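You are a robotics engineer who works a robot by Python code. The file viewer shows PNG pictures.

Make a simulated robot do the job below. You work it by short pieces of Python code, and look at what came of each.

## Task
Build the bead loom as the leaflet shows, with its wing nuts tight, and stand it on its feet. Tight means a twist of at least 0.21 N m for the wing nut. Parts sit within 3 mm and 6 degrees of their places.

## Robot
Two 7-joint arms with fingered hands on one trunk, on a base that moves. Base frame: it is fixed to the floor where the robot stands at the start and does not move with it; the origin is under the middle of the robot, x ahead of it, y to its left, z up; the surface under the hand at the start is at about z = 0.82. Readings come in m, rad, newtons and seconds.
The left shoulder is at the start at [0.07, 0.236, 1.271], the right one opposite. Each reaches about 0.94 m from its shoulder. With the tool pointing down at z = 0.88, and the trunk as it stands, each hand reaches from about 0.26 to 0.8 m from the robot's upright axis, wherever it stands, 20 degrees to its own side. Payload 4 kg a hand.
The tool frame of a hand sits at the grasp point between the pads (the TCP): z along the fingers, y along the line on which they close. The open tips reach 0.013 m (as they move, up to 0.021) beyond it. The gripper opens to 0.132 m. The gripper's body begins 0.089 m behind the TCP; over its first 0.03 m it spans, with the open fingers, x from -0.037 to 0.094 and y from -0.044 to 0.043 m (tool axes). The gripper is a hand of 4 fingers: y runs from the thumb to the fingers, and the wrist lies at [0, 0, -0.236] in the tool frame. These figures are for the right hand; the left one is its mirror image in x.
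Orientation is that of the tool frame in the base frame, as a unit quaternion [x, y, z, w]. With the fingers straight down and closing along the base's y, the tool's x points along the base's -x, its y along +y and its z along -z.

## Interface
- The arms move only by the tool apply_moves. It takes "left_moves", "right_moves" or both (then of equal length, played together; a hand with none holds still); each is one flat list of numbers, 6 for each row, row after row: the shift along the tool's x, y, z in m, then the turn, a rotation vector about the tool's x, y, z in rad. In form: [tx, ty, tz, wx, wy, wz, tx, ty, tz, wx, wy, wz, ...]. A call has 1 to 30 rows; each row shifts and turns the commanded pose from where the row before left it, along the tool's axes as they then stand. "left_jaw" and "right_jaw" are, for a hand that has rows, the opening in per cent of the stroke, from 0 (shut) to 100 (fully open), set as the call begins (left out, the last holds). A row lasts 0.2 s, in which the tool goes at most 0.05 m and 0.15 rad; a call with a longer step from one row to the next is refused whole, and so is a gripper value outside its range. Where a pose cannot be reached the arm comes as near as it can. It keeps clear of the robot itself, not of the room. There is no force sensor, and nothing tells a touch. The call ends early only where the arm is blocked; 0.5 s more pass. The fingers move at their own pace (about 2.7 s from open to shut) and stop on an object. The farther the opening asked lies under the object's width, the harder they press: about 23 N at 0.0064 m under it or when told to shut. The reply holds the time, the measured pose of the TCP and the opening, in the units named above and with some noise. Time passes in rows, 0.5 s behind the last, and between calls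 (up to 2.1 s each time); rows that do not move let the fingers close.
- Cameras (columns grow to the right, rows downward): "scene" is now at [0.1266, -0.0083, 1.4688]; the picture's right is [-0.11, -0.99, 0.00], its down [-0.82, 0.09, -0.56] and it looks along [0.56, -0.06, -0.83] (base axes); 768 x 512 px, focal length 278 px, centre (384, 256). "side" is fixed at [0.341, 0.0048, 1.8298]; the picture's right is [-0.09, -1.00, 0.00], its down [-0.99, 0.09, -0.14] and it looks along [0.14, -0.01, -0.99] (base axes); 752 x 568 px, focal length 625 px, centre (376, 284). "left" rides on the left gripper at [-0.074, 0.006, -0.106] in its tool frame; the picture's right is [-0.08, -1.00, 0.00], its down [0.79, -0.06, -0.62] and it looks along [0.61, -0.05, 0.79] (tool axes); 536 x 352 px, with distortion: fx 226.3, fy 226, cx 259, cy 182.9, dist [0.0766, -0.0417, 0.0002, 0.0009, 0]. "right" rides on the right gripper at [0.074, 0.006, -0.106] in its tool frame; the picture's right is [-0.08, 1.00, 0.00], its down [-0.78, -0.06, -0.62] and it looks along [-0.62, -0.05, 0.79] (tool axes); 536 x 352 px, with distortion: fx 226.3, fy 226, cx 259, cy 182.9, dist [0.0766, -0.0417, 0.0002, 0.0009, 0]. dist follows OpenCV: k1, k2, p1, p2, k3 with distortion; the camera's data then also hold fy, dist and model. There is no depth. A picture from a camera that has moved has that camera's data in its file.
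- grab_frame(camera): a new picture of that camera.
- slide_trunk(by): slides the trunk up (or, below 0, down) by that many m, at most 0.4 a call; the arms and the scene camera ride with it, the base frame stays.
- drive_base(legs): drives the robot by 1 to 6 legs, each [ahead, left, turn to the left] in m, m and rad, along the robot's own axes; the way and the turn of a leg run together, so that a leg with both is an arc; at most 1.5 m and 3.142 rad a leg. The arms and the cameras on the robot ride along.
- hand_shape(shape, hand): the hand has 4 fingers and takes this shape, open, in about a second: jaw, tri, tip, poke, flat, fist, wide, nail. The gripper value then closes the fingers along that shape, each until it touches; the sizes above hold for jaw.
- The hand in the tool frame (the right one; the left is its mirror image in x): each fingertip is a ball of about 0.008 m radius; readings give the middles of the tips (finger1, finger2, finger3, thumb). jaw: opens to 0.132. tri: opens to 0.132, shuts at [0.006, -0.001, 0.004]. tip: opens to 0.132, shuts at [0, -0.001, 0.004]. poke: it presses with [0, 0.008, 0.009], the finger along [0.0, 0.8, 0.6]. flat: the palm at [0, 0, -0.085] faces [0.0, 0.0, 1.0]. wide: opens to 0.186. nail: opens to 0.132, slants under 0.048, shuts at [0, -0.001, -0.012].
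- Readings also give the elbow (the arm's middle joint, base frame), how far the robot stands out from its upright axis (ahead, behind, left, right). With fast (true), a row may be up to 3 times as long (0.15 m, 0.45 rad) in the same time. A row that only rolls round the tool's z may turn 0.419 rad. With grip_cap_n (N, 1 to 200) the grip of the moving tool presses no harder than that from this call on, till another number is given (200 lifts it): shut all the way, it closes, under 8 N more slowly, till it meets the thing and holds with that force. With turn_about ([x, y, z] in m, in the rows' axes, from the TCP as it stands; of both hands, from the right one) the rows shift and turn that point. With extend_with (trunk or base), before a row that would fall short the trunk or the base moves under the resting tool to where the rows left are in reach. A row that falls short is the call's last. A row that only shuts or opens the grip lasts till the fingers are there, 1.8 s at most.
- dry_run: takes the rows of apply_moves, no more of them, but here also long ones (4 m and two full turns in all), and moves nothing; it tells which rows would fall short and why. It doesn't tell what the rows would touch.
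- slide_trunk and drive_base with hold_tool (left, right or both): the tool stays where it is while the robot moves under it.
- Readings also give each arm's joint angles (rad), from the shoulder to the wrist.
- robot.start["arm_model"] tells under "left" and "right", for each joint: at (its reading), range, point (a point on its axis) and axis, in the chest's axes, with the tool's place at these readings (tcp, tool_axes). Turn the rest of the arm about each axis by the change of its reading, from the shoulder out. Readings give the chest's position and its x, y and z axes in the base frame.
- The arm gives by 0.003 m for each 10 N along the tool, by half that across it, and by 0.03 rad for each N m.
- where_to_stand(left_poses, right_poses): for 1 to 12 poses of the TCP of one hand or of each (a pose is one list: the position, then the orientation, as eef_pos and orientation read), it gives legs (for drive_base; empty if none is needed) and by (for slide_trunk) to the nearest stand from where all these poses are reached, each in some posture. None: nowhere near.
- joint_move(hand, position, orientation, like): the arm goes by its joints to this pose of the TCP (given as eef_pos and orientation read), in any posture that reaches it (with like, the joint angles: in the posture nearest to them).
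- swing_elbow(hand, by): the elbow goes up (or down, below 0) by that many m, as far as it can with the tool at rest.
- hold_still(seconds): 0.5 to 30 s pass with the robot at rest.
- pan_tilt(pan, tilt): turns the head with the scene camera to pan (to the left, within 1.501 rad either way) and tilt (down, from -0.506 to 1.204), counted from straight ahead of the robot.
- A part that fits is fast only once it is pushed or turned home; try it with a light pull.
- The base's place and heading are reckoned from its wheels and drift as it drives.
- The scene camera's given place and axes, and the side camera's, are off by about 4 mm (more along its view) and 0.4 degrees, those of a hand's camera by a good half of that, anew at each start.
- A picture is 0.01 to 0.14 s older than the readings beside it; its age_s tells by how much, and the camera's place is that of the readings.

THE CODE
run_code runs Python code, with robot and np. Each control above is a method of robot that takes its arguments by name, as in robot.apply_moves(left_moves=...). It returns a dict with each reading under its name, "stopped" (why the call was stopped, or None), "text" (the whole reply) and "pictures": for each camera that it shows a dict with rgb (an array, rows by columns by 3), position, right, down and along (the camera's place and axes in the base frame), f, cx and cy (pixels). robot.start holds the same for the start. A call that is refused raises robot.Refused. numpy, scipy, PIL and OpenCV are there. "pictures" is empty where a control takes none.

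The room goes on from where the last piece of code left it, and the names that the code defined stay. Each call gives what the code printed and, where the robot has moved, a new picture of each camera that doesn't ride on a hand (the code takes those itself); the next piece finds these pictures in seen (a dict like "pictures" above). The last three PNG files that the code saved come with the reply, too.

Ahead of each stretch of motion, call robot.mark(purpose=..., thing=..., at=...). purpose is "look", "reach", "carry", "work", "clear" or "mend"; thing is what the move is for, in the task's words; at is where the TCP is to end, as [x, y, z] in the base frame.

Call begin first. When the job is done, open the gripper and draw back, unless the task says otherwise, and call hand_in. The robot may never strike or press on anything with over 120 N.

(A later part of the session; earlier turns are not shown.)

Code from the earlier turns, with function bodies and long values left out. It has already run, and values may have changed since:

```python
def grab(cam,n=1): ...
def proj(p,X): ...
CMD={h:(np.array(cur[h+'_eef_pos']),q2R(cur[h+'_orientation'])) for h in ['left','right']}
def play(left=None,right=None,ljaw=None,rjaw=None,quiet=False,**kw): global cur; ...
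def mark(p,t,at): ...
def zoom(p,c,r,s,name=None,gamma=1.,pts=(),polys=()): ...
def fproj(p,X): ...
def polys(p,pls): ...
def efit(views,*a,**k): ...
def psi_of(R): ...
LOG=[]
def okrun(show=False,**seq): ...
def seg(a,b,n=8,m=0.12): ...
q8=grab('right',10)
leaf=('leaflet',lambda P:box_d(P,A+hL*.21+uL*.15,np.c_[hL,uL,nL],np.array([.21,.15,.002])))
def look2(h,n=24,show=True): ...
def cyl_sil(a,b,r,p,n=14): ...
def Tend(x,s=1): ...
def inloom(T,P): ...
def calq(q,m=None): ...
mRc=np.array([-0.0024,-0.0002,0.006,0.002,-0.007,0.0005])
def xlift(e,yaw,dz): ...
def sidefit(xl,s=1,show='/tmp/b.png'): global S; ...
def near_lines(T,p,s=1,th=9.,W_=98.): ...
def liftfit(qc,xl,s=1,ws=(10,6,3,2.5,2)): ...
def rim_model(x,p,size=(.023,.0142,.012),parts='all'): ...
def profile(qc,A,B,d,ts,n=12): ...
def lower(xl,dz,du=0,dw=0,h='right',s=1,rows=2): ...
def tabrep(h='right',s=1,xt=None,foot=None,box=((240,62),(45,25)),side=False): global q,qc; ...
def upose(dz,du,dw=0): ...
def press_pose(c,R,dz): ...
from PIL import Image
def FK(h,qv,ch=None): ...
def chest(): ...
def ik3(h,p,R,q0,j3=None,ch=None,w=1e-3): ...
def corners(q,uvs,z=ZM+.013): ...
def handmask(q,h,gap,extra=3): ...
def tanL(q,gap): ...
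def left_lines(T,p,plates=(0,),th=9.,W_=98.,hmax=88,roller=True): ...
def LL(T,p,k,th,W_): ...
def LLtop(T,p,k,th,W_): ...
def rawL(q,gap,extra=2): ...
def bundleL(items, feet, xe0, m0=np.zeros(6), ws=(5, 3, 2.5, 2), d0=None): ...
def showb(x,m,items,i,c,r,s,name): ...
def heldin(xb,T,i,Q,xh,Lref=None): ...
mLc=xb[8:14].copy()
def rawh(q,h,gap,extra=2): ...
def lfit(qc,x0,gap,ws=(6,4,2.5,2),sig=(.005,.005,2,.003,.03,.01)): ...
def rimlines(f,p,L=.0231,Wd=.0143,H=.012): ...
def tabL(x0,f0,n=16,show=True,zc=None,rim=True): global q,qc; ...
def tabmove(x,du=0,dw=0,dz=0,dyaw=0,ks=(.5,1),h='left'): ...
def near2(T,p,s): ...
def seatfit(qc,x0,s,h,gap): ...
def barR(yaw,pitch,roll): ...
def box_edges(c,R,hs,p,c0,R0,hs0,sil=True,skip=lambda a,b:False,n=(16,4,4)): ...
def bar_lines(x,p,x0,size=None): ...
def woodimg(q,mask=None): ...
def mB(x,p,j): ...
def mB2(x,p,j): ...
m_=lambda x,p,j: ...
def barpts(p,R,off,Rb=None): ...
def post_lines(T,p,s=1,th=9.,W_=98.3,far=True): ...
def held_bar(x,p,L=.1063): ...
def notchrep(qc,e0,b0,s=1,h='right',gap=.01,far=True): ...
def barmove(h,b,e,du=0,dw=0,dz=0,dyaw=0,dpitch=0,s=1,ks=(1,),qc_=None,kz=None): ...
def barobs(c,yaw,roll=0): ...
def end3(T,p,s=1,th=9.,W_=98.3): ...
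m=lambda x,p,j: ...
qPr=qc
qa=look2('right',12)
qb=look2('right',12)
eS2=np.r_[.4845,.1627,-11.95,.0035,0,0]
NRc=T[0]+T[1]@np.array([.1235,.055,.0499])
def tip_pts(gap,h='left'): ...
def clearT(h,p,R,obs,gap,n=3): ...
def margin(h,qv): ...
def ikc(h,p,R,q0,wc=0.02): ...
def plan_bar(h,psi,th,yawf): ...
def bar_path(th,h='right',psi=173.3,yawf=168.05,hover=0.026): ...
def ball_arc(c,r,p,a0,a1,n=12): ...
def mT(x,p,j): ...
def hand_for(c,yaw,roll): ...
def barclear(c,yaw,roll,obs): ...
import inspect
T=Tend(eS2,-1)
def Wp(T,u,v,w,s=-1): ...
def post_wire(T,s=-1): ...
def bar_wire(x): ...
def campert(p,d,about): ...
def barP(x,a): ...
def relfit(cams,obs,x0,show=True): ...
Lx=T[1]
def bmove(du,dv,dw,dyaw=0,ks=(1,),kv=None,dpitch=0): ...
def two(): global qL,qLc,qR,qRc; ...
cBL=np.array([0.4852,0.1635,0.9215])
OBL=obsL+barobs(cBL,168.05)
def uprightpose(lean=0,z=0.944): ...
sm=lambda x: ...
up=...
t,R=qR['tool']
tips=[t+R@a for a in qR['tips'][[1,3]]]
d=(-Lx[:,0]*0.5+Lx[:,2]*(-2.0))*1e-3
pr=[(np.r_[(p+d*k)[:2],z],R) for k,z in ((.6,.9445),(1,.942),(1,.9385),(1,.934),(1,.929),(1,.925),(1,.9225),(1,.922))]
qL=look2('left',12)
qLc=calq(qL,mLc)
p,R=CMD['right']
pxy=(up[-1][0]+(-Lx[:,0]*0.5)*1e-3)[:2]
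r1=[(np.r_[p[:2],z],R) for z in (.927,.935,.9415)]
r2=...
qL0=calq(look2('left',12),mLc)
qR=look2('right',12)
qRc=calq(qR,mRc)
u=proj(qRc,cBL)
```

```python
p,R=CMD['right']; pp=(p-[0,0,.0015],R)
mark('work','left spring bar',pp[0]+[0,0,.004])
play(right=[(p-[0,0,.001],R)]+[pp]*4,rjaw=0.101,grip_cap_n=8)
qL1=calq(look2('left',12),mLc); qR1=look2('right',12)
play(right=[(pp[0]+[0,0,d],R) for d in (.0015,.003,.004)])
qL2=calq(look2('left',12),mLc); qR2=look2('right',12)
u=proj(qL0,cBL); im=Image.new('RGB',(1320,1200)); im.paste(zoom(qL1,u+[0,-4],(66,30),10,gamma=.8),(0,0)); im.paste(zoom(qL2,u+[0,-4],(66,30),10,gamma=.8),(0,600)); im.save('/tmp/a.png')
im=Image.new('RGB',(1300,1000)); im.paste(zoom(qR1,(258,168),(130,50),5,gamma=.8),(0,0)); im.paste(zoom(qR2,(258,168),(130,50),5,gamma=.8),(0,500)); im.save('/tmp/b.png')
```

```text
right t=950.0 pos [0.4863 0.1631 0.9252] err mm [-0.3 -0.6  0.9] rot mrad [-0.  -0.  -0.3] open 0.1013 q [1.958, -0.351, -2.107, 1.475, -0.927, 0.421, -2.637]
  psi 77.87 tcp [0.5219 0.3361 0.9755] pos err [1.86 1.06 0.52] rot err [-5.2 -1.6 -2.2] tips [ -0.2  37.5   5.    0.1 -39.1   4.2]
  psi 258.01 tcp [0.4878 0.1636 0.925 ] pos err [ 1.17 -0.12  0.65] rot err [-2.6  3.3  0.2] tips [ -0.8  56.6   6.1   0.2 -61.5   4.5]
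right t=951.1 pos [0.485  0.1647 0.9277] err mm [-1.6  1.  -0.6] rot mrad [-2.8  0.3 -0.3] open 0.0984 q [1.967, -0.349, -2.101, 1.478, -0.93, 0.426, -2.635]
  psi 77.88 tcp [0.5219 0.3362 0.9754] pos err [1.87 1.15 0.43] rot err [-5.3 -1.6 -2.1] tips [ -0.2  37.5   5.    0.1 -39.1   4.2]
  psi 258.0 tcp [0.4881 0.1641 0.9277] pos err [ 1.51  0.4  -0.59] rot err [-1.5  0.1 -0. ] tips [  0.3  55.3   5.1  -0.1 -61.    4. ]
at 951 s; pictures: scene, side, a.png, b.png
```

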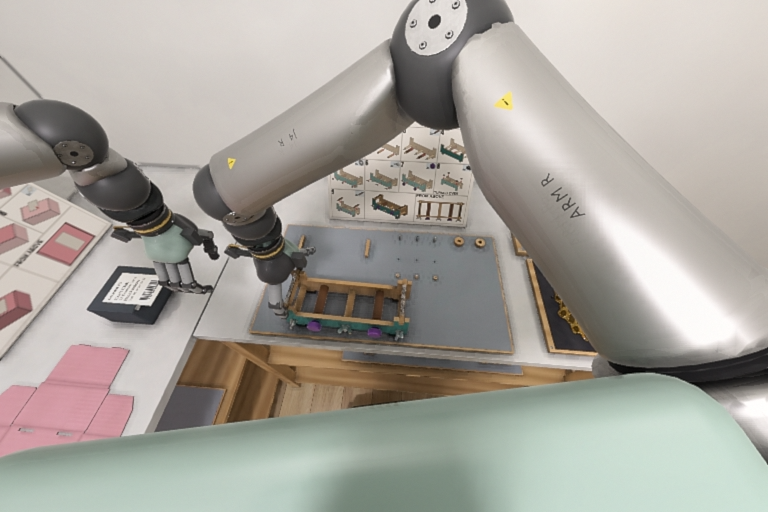

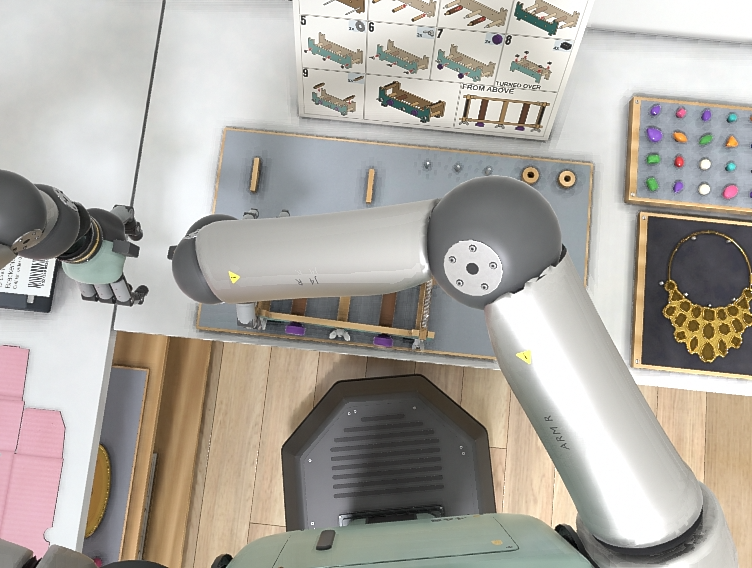

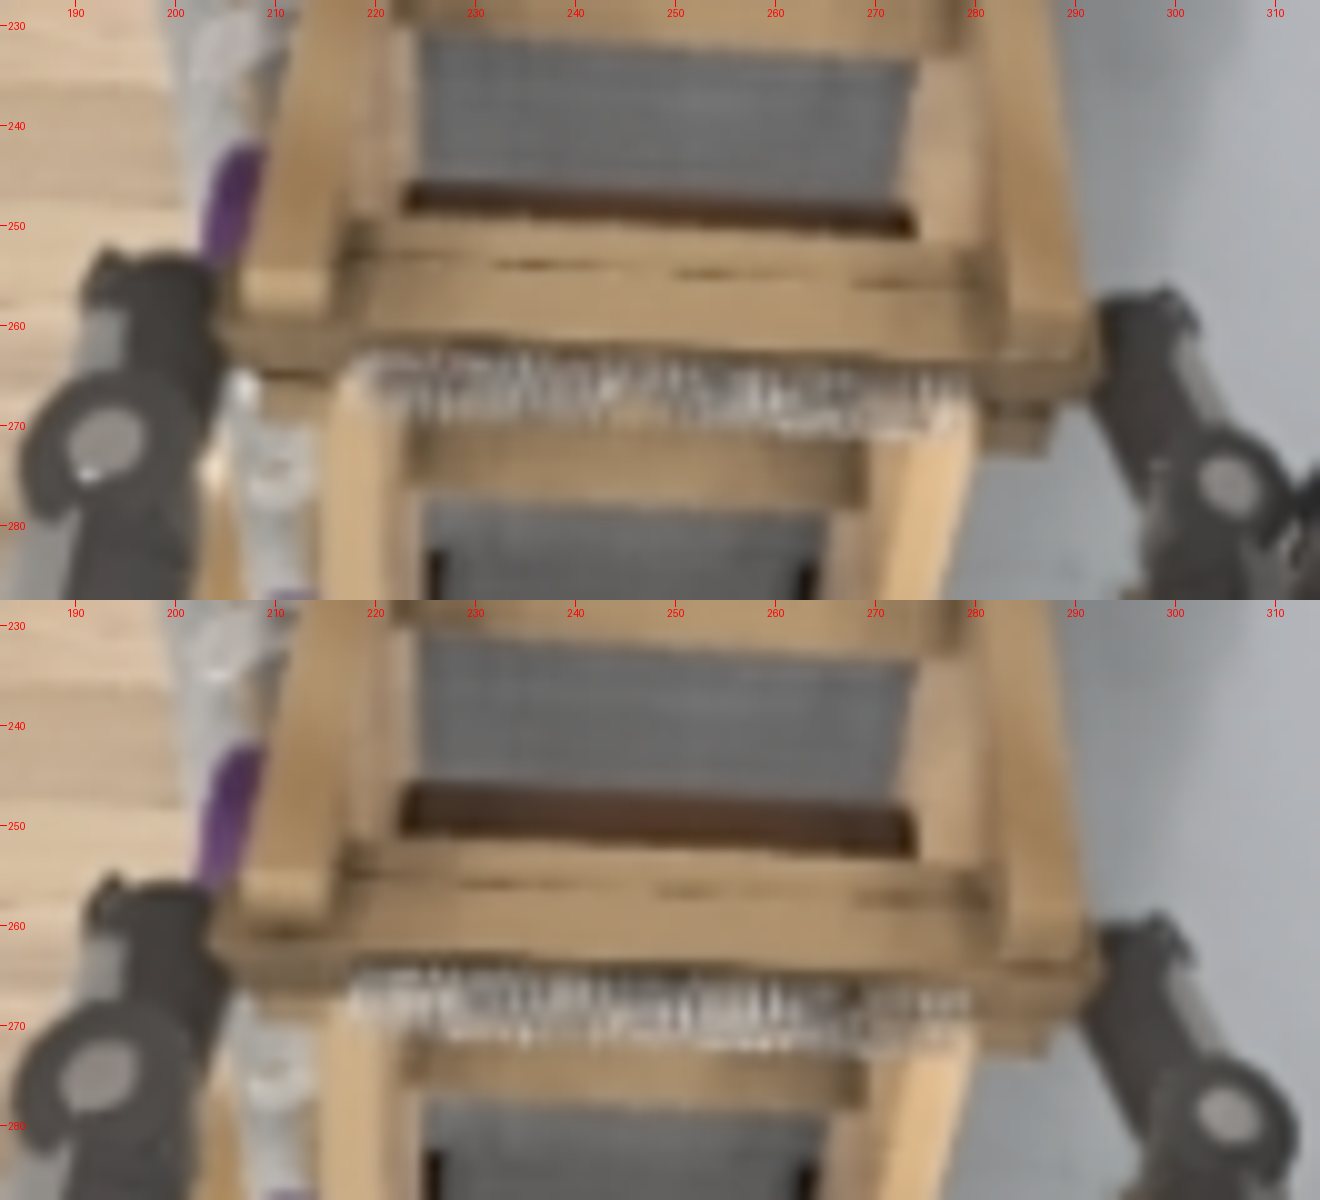

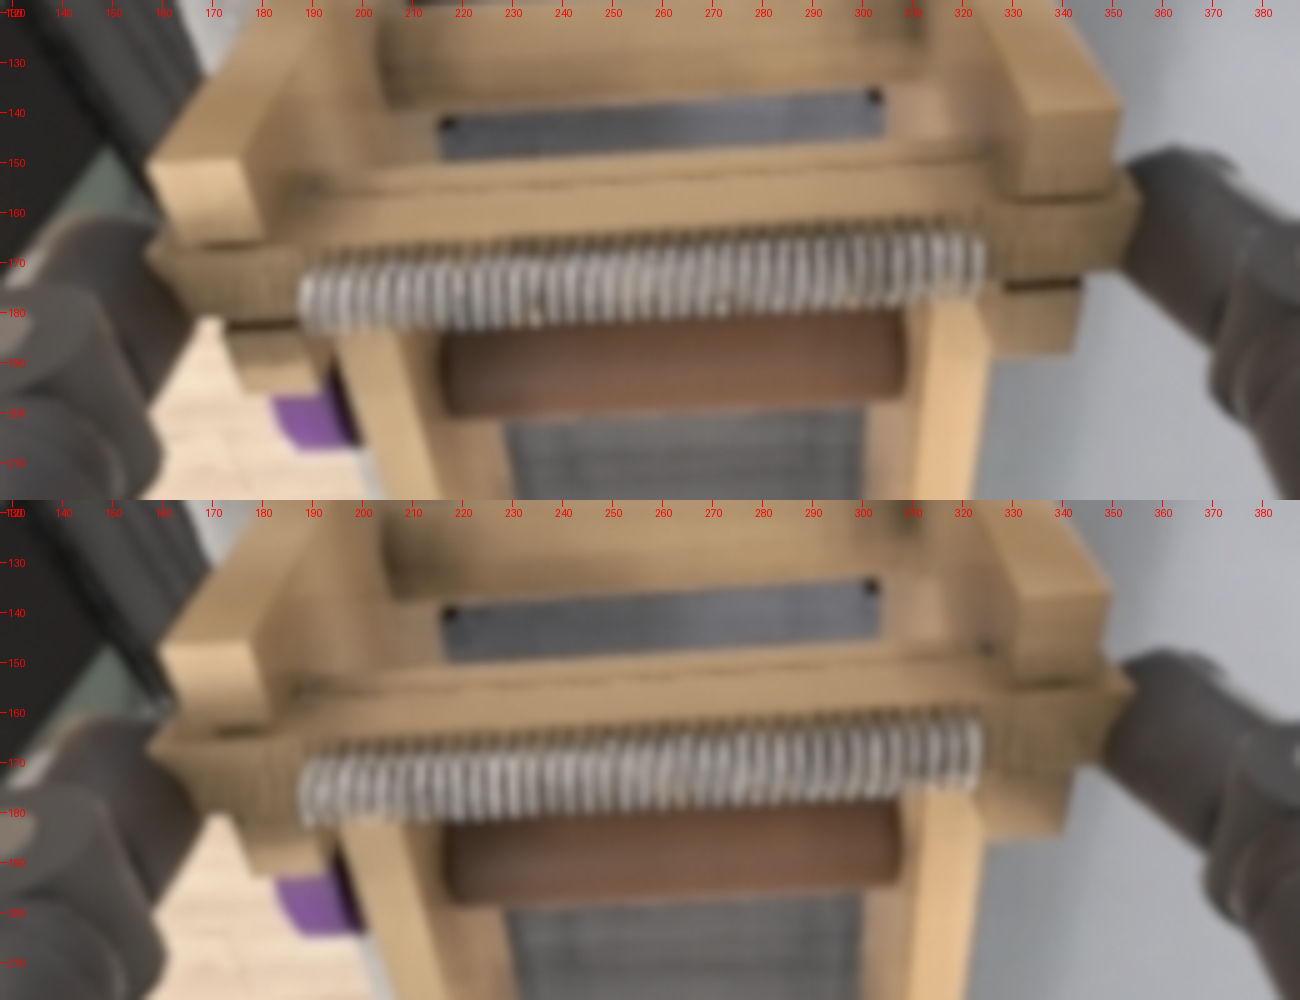

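```python
for k,v in list(globals().items()):
    if isinstance(v,dict) and 'rgb' in v and 'tool' in v:
        t=v['tool'][0]
        if np.linalg.norm(t[:2]-[0.434,-0.076])<0.02 and t[2]>.9: print(k,t.round(4),round(psi_of(v['tool'][1])%360,1),(v['tips'][[1,3]]*1e3).round(1).tolist())
import glob,os
print(sorted([(os.path.getmtime(f),f) for f in glob.glob('/tmp/*.png')])[-40:])
```

```text
Rd [ 0.4366 -0.0794  0.9098] 79.4 [[-0.4, 16.3, 5.1], [0.3, -14.9, 2.4]]
qa [ 0.4338 -0.0776  0.9268] 78.1 [[-0.1, 58.2, 4.8], [-0.2, -58.0, 4.3]]
qb [ 0.4339 -0.0754  0.9343] 78.1 [[0.5, 56.5, 5.3], [0.2, -60.1, 1.9]]
qr [ 0.4311 -0.0665  0.9309] 65.0 [[0.0, 46.9, 4.6], [-0.1, -47.4, 2.8]]
qN1 [ 0.4351 -0.0801  0.9507] 165.2 [[0.1, 10.5, 4.7], [0.5, -11.9, 3.0]]
qPr [ 0.4351 -0.0771  0.937 ] 78.2 [[-0.7, 46.5, 4.2], [-0.2, -48.1, 3.4]]
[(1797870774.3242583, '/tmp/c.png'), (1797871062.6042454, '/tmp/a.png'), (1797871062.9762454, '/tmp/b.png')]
at 951 s; pictures: none, as the robot has not moved
```

```python
im=Image.new('RGB',(1300,1500))
for i,q_ in enumerate((qPr,qa,qb)): im.paste(zoom(q_,(258,165),(130,50),5,gamma=.8),(0,500*i))
im.save('/tmp/a.png')
for k,v in list(globals().items()):
    if isinstance(v,dict) and 'rgb' in v and 'along' in v:
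        al=np.array(v['along']); po=np.array(v['position'])
        if v['rgb'].shape[1]==536 and al[0]>0.55: print(k,po.round(3),al.round(2))
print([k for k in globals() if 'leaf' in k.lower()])
print(sorted(glob.glob('/tmp/*'))[:80])
```

```text
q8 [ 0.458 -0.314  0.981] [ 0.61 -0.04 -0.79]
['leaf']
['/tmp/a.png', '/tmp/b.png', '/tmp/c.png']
at 951 s; pictures: a.png
```

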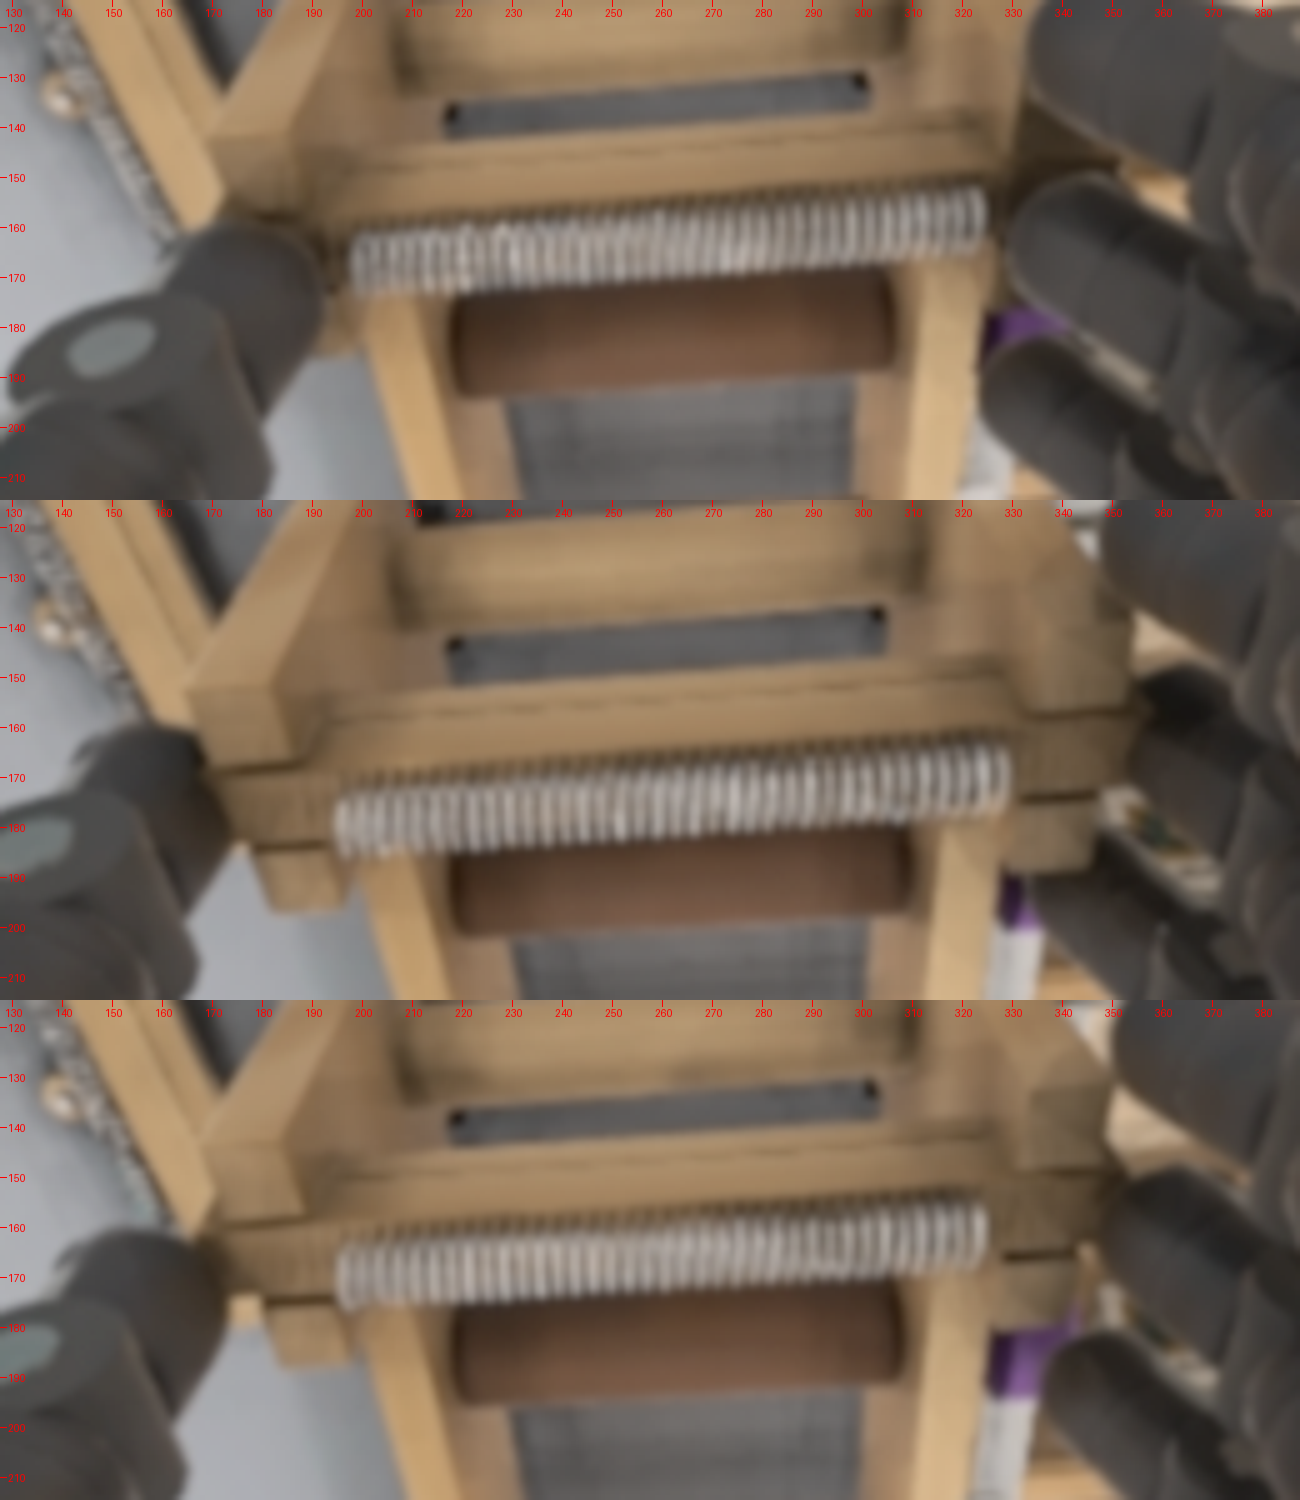

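```python
print(type(leaf)); 
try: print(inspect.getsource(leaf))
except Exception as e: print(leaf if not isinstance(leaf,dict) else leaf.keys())
qS=grab('side',24)
Image.fromarray(qS['rgb']).crop((295,0,590,145)).resize((1770,870),Image.LANCZOS).save('/tmp/a.png')
Image.fromarray(q8['rgb']).resize((1608,1056),Image.LANCZOS).save('/tmp/b.png')
```

```text
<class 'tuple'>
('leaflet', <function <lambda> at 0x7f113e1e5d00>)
at 951 s; pictures: a.png, b.png
```

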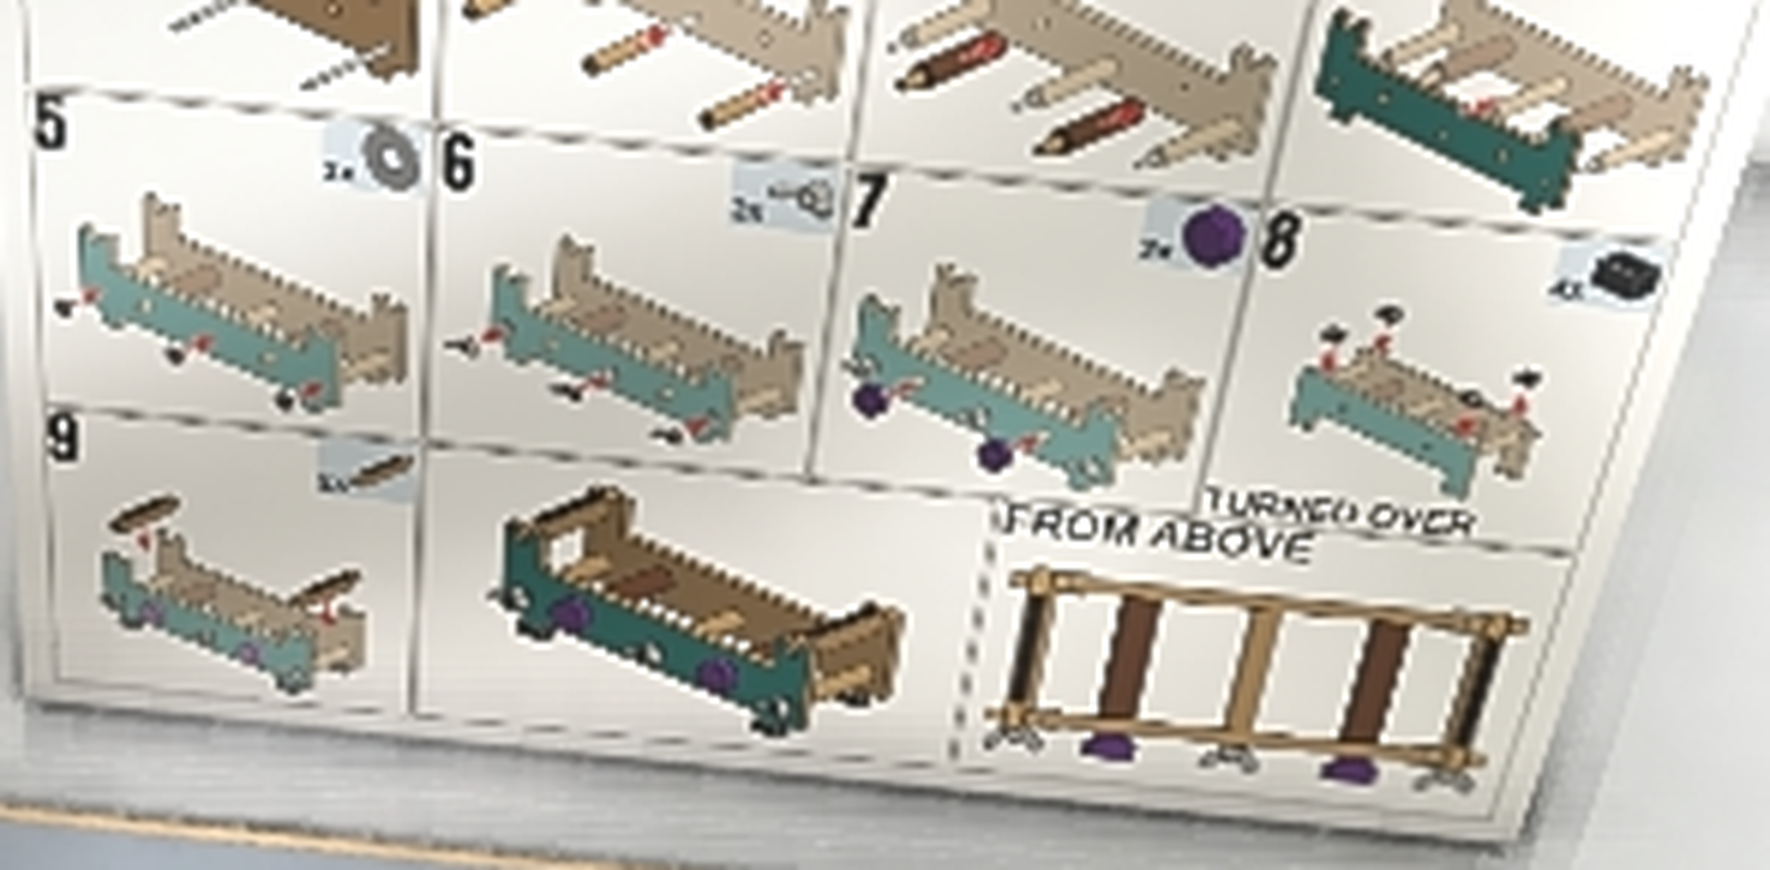

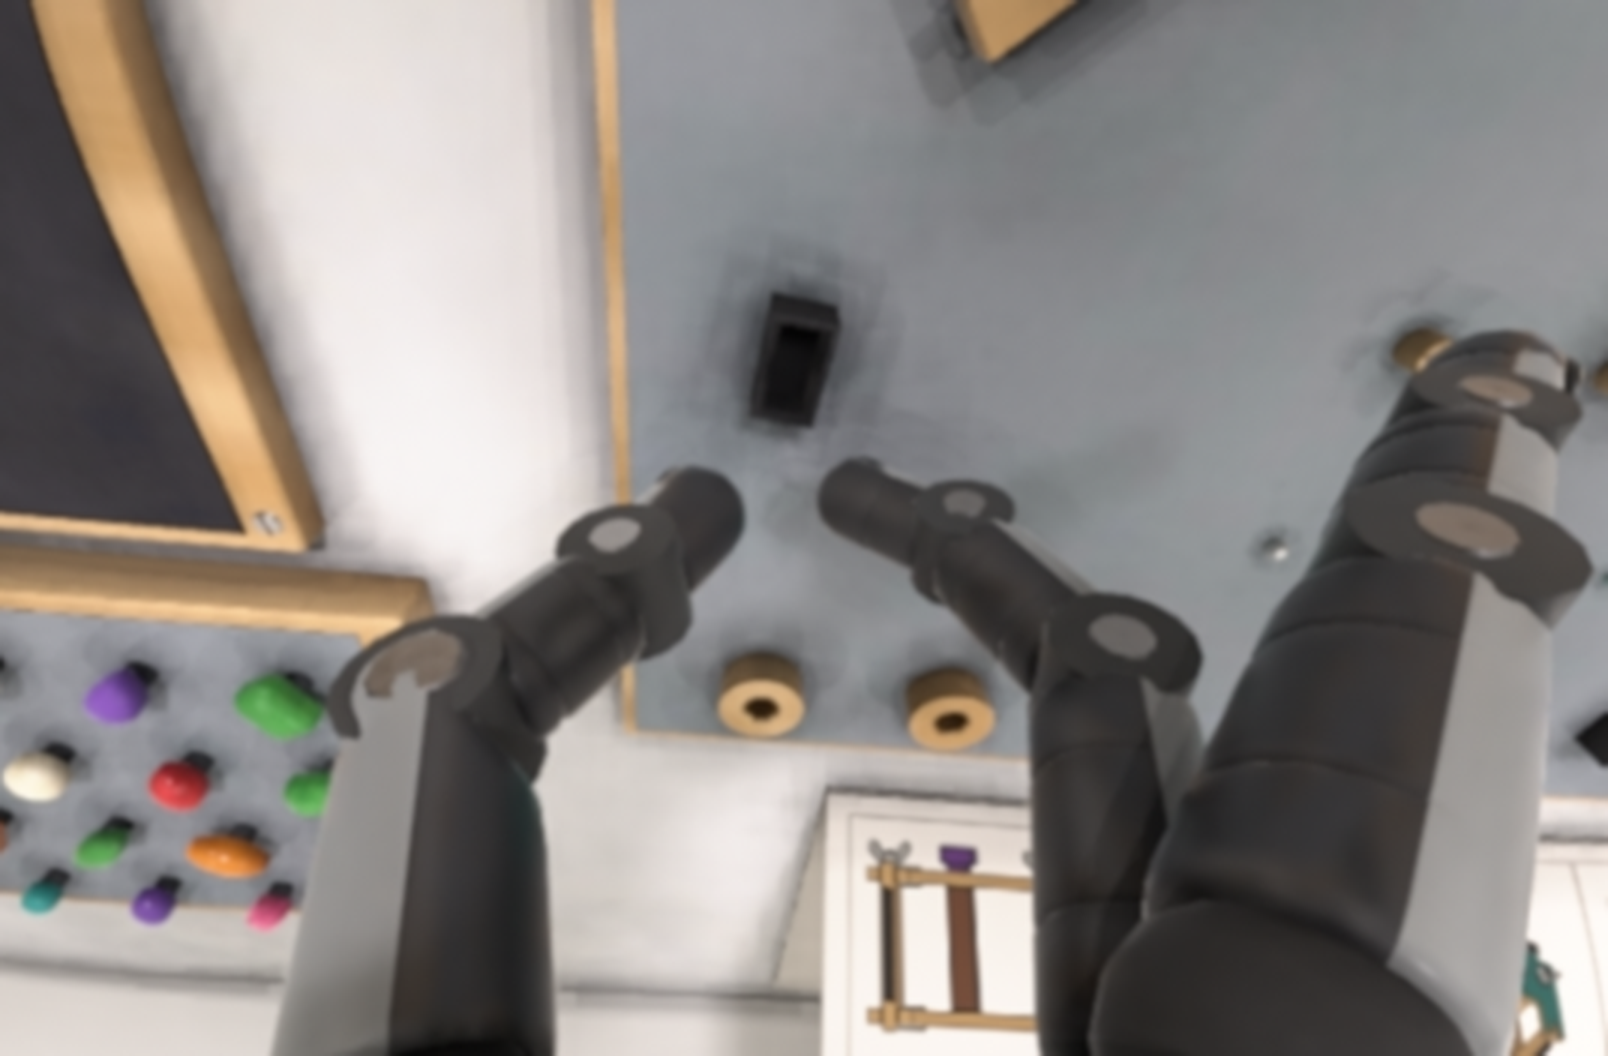

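```python
from scipy.ndimage import map_coordinates
def endlines(Tq,p,s):
    W=lambda u,v,w:Wp(Tq,u,v,w,s); out=[]
    for w in (0,9,89.3,98.3):
        out+=[seg(W(139.5,58,w),W(139.5,15,w),10)]
    for w in (9,89.3): out+=[seg(W(95,30,w),W(20,30,w),14)]
    out+=[seg(W(139.5,60,0),W(139.5,60,9),4,.2),seg(W(139.5,60,89.3),W(139.5,60,98.3),4,.2),seg(W(107.5,60,0),W(107.5,60,9),4,.2),seg(W(107.5,60,89.3),W(107.5,60,98.3),4,.2)]
    out+=cyl_sil(W(122,0,20),W(122,0,78),.008,p,12)
    return out
def rect(q,Tq,s,v,us,ws):
    U,W_=np.meshgrid(us,ws,indexing='ij'); P=Tq[0]+np.stack([s*U,0*U+v,W_+.75],-1).reshape(-1,3)*1e-3@Tq[1].T
    uv=fproj(q,P); return np.stack([map_coordinates(q['rgb'][...,c].astype(float),[uv[:,1],uv[:,0]],order=3) for c in range(3)],-1).reshape(len(us),len(ws),3).clip(0,255)
eR0=np.array([NRc[0]+0.0003,NRc[1]+0.0015,-11.95,0.001,0,0]); eL0=np.array(eS2,float); eL0[3]=0.001
rows=[]; ws=np.arange(-10,108,.08); us=np.arange(141,106,-.16)
for nm,q_,s,e0,gap in (('R press',qPr,1,eR0,.077),('R pinch',qa,1,eR0,.1),('R after',qb,1,eR0,.1),('L open',qR,-1,eL0,.119),('L pinch',qR1,-1,eL0,.1),('L lift',qR2,-1,eL0,.1)):
    qc_=calq(q_,mRc); pl=rawh(qc_,'right',gap)
    e=efit([pl],lambda x,p,j:endlines(Tend(x,s),p,s),e0,(.004,.004,1,.004,.008,.008),ws=(7,4,2.5,2,2))
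    a=rect(qc_,Tend(e,s),s,60,us,ws); a=(255*(a/255)**.75).astype(np.uint8).copy()
    for w in (-4,0,9,89.3,98.3,102.3): a[::6,int((w+10)/.08)]=[0,255,0]
    for u_ in (118.2,128.8,139.5,107.5): a[int((141-u_)/.16),::10]=[0,255,0]
    rows.append(a)
Image.fromarray(np.concatenate(rows,0)).save('/tmp/a.png')
```

```text
efit [  0.4332  -0.0734 -12.349    0.0046  -0.0768   0.0278] sd [  0.29   0.13 137.05   0.35   5.09   7.74] rms px 0.67
efit [  0.4357  -0.0736 -12.2408   0.0007  -0.0003   0.0028] sd [ 0.09  0.09 74.41  0.14  1.55  2.34] rms px 0.39
efit [  0.436   -0.0725 -12.4352   0.0013  -0.0049   0.0011] sd [ 0.08  0.08 64.62  0.13  1.44  2.01] rms px 0.30
efit [  0.4843   0.1616 -12.5025   0.0006  -0.0048   0.0034] sd [ 0.07  0.07 66.32  0.12  1.33  1.96] rms px 0.29
efit [  0.4845   0.1612 -12.4406   0.0003  -0.0051   0.0028] sd [ 0.07  0.07 65.88  0.12  1.38  1.98] rms px 0.33
efit [  0.485    0.1617 -12.5296  -0.0003  -0.004    0.0047] sd [ 0.08  0.07 68.63  0.12  1.37  2.08] rms px 0.28
at 951 s; pictures: a.png
```

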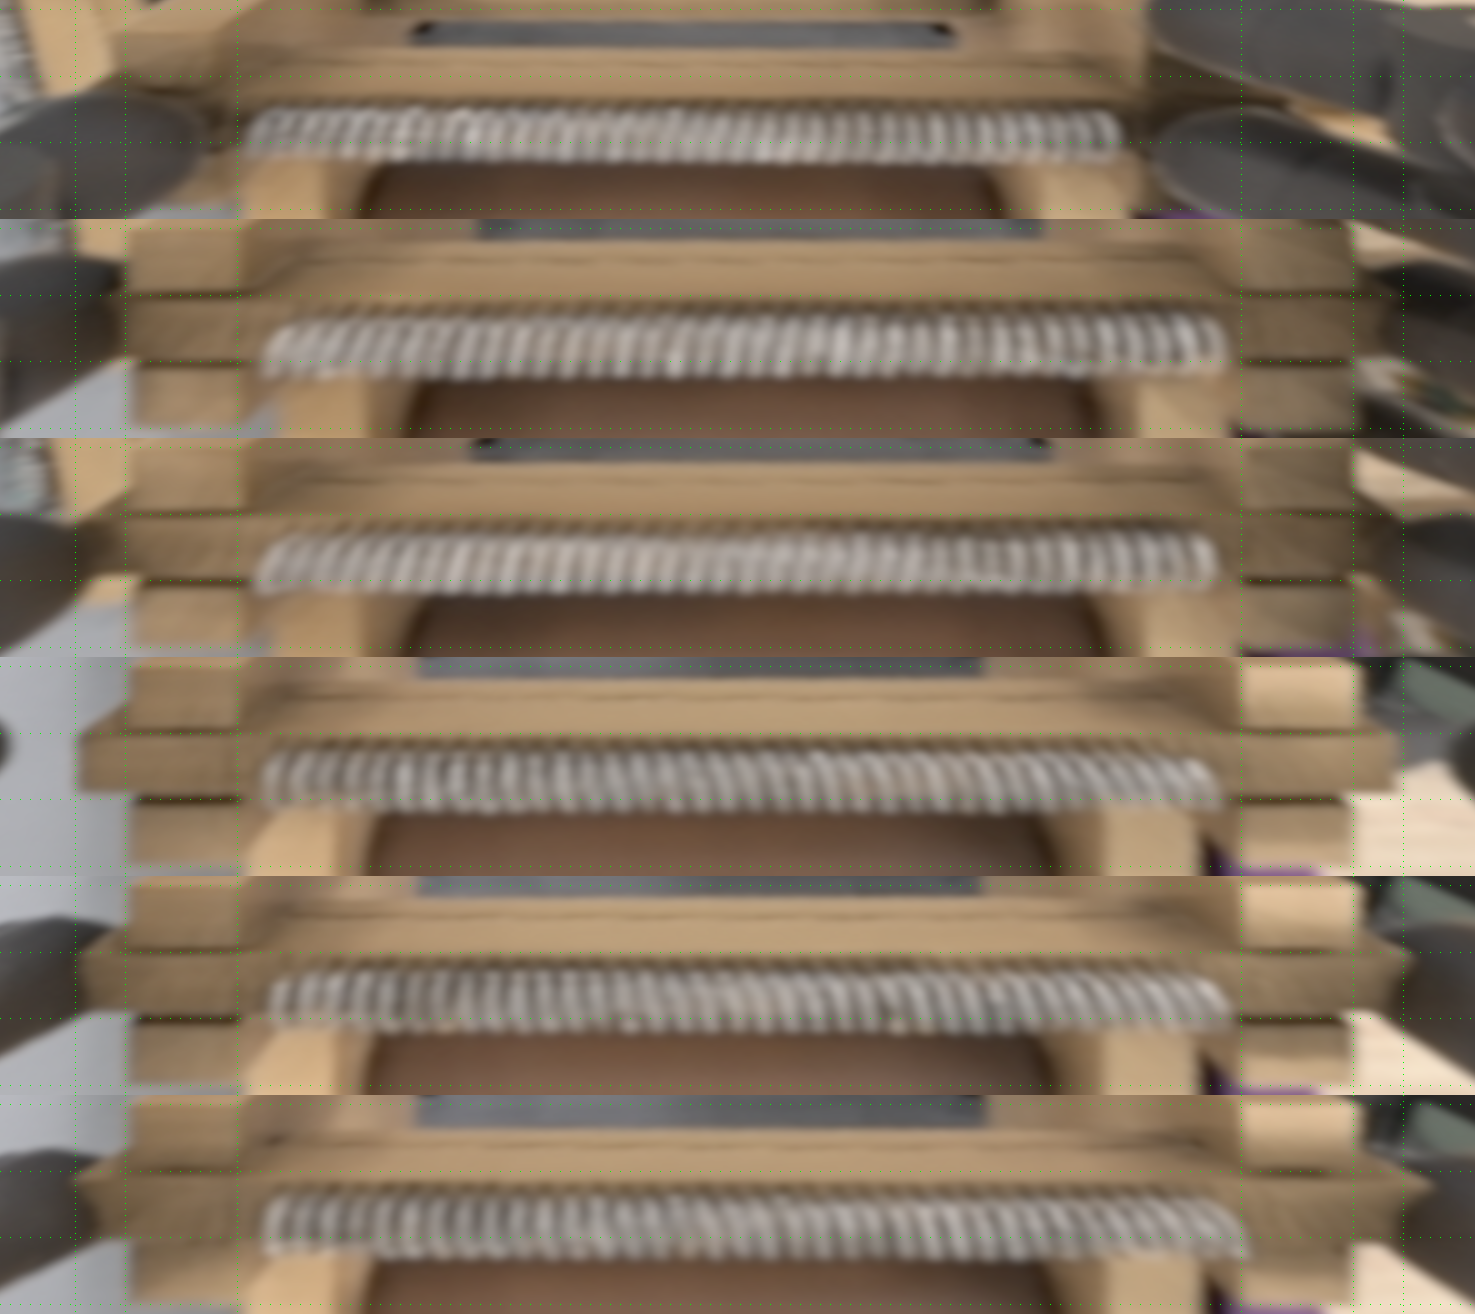

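```python
prof={}
for nm,q_,s,e0,gap in (('R pinch',qa,1,eR0,.1),('R after',qb,1,eR0,.1),('L open',qR,-1,eL0,.119),('L pinch',qR1,-1,eL0,.1)):
    qc_=calq(q_,mRc); pl=rawh(qc_,'right',gap)
    e=efit([pl],lambda x,p,j:endlines(Tend(x,s),p,s),e0,(.004,.004,1,.004,.008,.008),ws=(7,4,2.5,2,2),verbose=False)
    w_=np.arange(8,90,.02); a=rect(qc_,Tend(e,s),s,66,np.arange(124.5,127.5,.25),w_).mean((0,2))
    from scipy.ndimage import gaussian_filter1d
    hp=a-gaussian_filter1d(a,80); m=(w_>16)&(w_<82)
    fs=np.linspace(.4,.7,601); F=np.array([np.sum(hp[m]*np.exp(-2j*np.pi*f*(w_[m]-49.15))) for f in fs]); i=np.argmax(abs(F))
    print(nm,'pitch %.3f phase mm %.2f'%(1/fs[i],-np.angle(F[i])/2/np.pi/fs[i]))
for i,(r,c) in enumerate(LOG):
    if 560<r['t']<760:
        s_=''
        for h_ in ('left','right'):
            er=(np.array(r[h_+'_eef_pos'])-c[h_][0])*1e3
            if abs(er[2])>2.6: s_+=' %s cmd %s z %.4f dz %.1f open %.4f'%(h_[0],c[h_][0].round(4),r[h_+'_eef_pos'][2],er[2],r[h_+'_opening'])
        if s_: print(i,round(r['t'],1),s_)
```

```text
R pinch pitch 2.012 phase mm -0.15
R after pitch 2.010 phase mm -0.81
L open pitch 2.004 phase mm 0.29
L pinch pitch 2.008 phase mm 0.99
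Traceback (most recent call last):
  File "code535", line 11, in <module>
    for i,(r,c) in enumerate(LOG):
          ^^^^^
ValueError: too many values to unpack (expected 2)
at 951 s; pictures: none, as the robot has not moved
```

```python
for i,en in enumerate(LOG):
    if not (isinstance(en,tuple) and len(en)==2): continue
    r,c=en
    if not isinstance(r,dict) or 't' not in r: continue
    s_=''
    for h_ in ('left','right'):
        er=(np.array(r[h_+'_eef_pos'])-c[h_][0])*1e3
        if abs(er[2])>3.5: s_+=' %s cmd %s z %.4f dz %.1f open %.4f'%(h_[0],c[h_][0].round(4),r[h_+'_eef_pos'][2],er[2],r[h_+'_opening'])
    if s_: print(i,round(r['t'],1),s_)
```

```text
76 315.6  l cmd [0.4405 0.1297 0.8715] z 0.9092 dz 37.7 open 0.0140
142 438.6  l cmd [0.5053 0.2245 0.8768] z 0.9290 dz 52.2 open 0.0291
211 561.6  l cmd [0.5397 0.0969 0.9302] z 0.9381 dz 7.9 open 0.0139
212 563.3  l cmd [0.5397 0.0969 0.9302] z 0.9390 dz 8.8 open 0.0013
246 606.8  l cmd [0.4959 0.086  0.9526] z 0.9598 dz 7.2 open 0.0001
261 633.0  l cmd [ 0.4501 -0.0404  0.953 ] z 0.9587 dz 5.7 open 0.0001
280 670.6  r cmd [ 0.4872 -0.097   0.9354] z 0.9394 dz 4.0 open 0.0182
330 815.6  r cmd [ 0.4214 -0.1294  0.8823] z 0.8867 dz 4.4 open 0.0000
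331 816.3  r cmd [ 0.4214 -0.1294  0.8763] z 0.8862 dz 9.9 open 0.0000
332 817.2  r cmd [ 0.4214 -0.1294  0.8683] z 0.8836 dz 15.3 open 0.0000
371 879.0  l cmd [0.4829 0.1552 0.8799] z 0.8867 dz 6.8 open 0.0000
372 880.1  l cmd [0.4829 0.1552 0.8659] z 0.8836 dz 17.7 open 0.0000
390 909.3  r cmd [ 0.4344 -0.0758  0.93  ] z 0.9378 dz 7.8 open 0.0755
391 910.1  r cmd [ 0.4344 -0.0758  0.922 ] z 0.9362 dz 14.2 open 0.0767
409 945.0  r cmd [0.4885 0.1633 0.922 ] z 0.9371 dz 15.1 open 0.0728
at 951 s; pictures: none, as the robot has not moved
```

```python
for i in range(238,268):
    en=LOG[i]
    if not (isinstance(en,tuple) and len(en)==2): print(i,'other'); continue
    r,c=en; h_='left'
    print(i,round(r['t'],1),c[h_][0].round(4),'z %.4f'%r[h_+'_eef_pos'][2],'dz %.1f'%((r[h_+'_eef_pos'][2]-c[h_][0][2])*1e3),r[h_+'_opening'],r[h_+'_shape'])
```

```text
238 596.1 [0.4932 0.087  0.9534] z 0.9522 dz -1.2 0.0243 tip
239 597.3 [0.4932 0.087  0.9464] z 0.9449 dz -1.5 0.0235 tip
240 598.2 [0.4932 0.087  0.9446] z 0.9449 dz 0.3 0.0229 tip
241 599.0 [0.4932 0.087  0.9501] z 0.9493 dz -0.8 0.0229 tip
242 601.2 [0.4932 0.087  0.9451] z 0.9458 dz 0.7 0.0229 tip
243 603.7 [0.4959 0.086  0.9661] z 0.9636 dz -2.5 0.0396 tip
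244 604.8 [0.4959 0.086  0.9681] z 0.9677 dz -0.4 0.0153 tip
245 605.9 [0.4959 0.086  0.9591] z 0.9610 dz 1.9 0.0001 tip
246 606.8 [0.4959 0.086  0.9526] z 0.9598 dz 7.2 0.0001 tip
247 607.9 [0.4959 0.086  0.9645] z 0.9637 dz -0.8 0.0001 tip
248 609.1 [0.4959 0.086  0.9645] z 0.9635 dz -1.0 0.0383 tip
249 610.0 [0.4946 0.0853 0.9447] z 0.9443 dz -0.4 0.0386 tip
250 611.5 [0.4946 0.0853 0.9447] z 0.9445 dz -0.2 0.0246 tip
251 612.3 [0.4946 0.0853 0.9487] z 0.9477 dz -1.0 0.0246 tip
252 613.0 [0.4946 0.0853 0.9527] z 0.9508 dz -1.9 0.0246 tip
253 613.9 [0.4946 0.0853 0.9447] z 0.9459 dz 1.2 0.0242 tip
254 618.3 [0.6344 0.2109 0.871 ] z 0.8684 dz -2.6 0.0396 tip
255 619.4 [0.6358 0.2103 0.8465] z 0.8461 dz -0.4 0.0397 tip
256 620.9 [0.6358 0.2103 0.8465] z 0.8458 dz -0.7 0.0247 tip
257 624.4 [ 0.4489 -0.0406  0.9837] z 0.9823 dz -1.4 0.0235 tip
258 625.8 [ 0.4495 -0.0396  0.9542] z 0.9529 dz -1.3 0.0222 tip
259 626.8 [ 0.4495 -0.0396  0.947 ] z 0.9464 dz -0.6 0.0229 tip
260 629.3 [ 0.4501 -0.0404  0.967 ] z 0.9662 dz -0.8 0.0373 tip
261 633.0 [ 0.4501 -0.0404  0.953 ] z 0.9587 dz 5.7 0.0001 tip
262 634.1 [ 0.4501 -0.0404  0.9645] z 0.9636 dz -0.9 0.0001 tip
263 635.1 [ 0.4501 -0.0404  0.9645] z 0.9639 dz -0.6 0.0389 tip
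264 636.2 [ 0.4489 -0.04    0.9456] z 0.9443 dz -1.3 0.0398 tip
265 637.7 [ 0.4489 -0.04    0.9456] z 0.9442 dz -1.4 0.0262 tip
266 638.8 [ 0.4489 -0.04    0.9526] z 0.9510 dz -1.6 0.0262 tip
267 639.6 [ 0.4489 -0.04    0.9456] z 0.9440 dz -1.6 0.0259 tip
at 951 s; pictures: none, as the robot has not moved
```

```python
p,R=CMD['right']; d=Lx[:,2]*(-0.5e-3)
lf=[(p+d*k+[0,0,z],R) for k,z in ((.5,.0015),(1,.004),(1,.007),(1,.010),(1,.0115))]
assert okrun(right=lf)
mark('mend','left spring bar',lf[-1][0])
play(right=lf)
qL3=calq(look2('left',12),mLc); qR3=look2('right',12)
u=proj(qL0,cBL); zoom(qL3,u+[0,0],(66,34),10,'/tmp/a.png',gamma=.8)
zoom(qR3,(258,160),(130,55),5,'/tmp/b.png',gamma=.8)
```

```text
right t=952.5 pos [0.4859 0.1629 0.9398] err mm [-1.2 -0.7  0. ] rot mrad [-2.8  0.3 -0.3] open 0.0956 q [1.988, -0.34, -2.086, 1.487, -0.939, 0.442, -2.635]
  psi 77.88 tcp [0.5219 0.3362 0.9754] pos err [1.87 1.16 0.43] rot err [-5.3 -1.6 -2.1] tips [ -0.2  37.5   5.    0.1 -39.1   4.2]
  psi 257.99 tcp [0.4887 0.1636 0.9398] pos err [ 1.62 -0.04 -0.03] rot err [-1.9  1.9 -0.1] tips [  0.3  55.3   5.1   0.  -60.2   3.1]
at 953 s; pictures: scene, side, a.png, b.png
```

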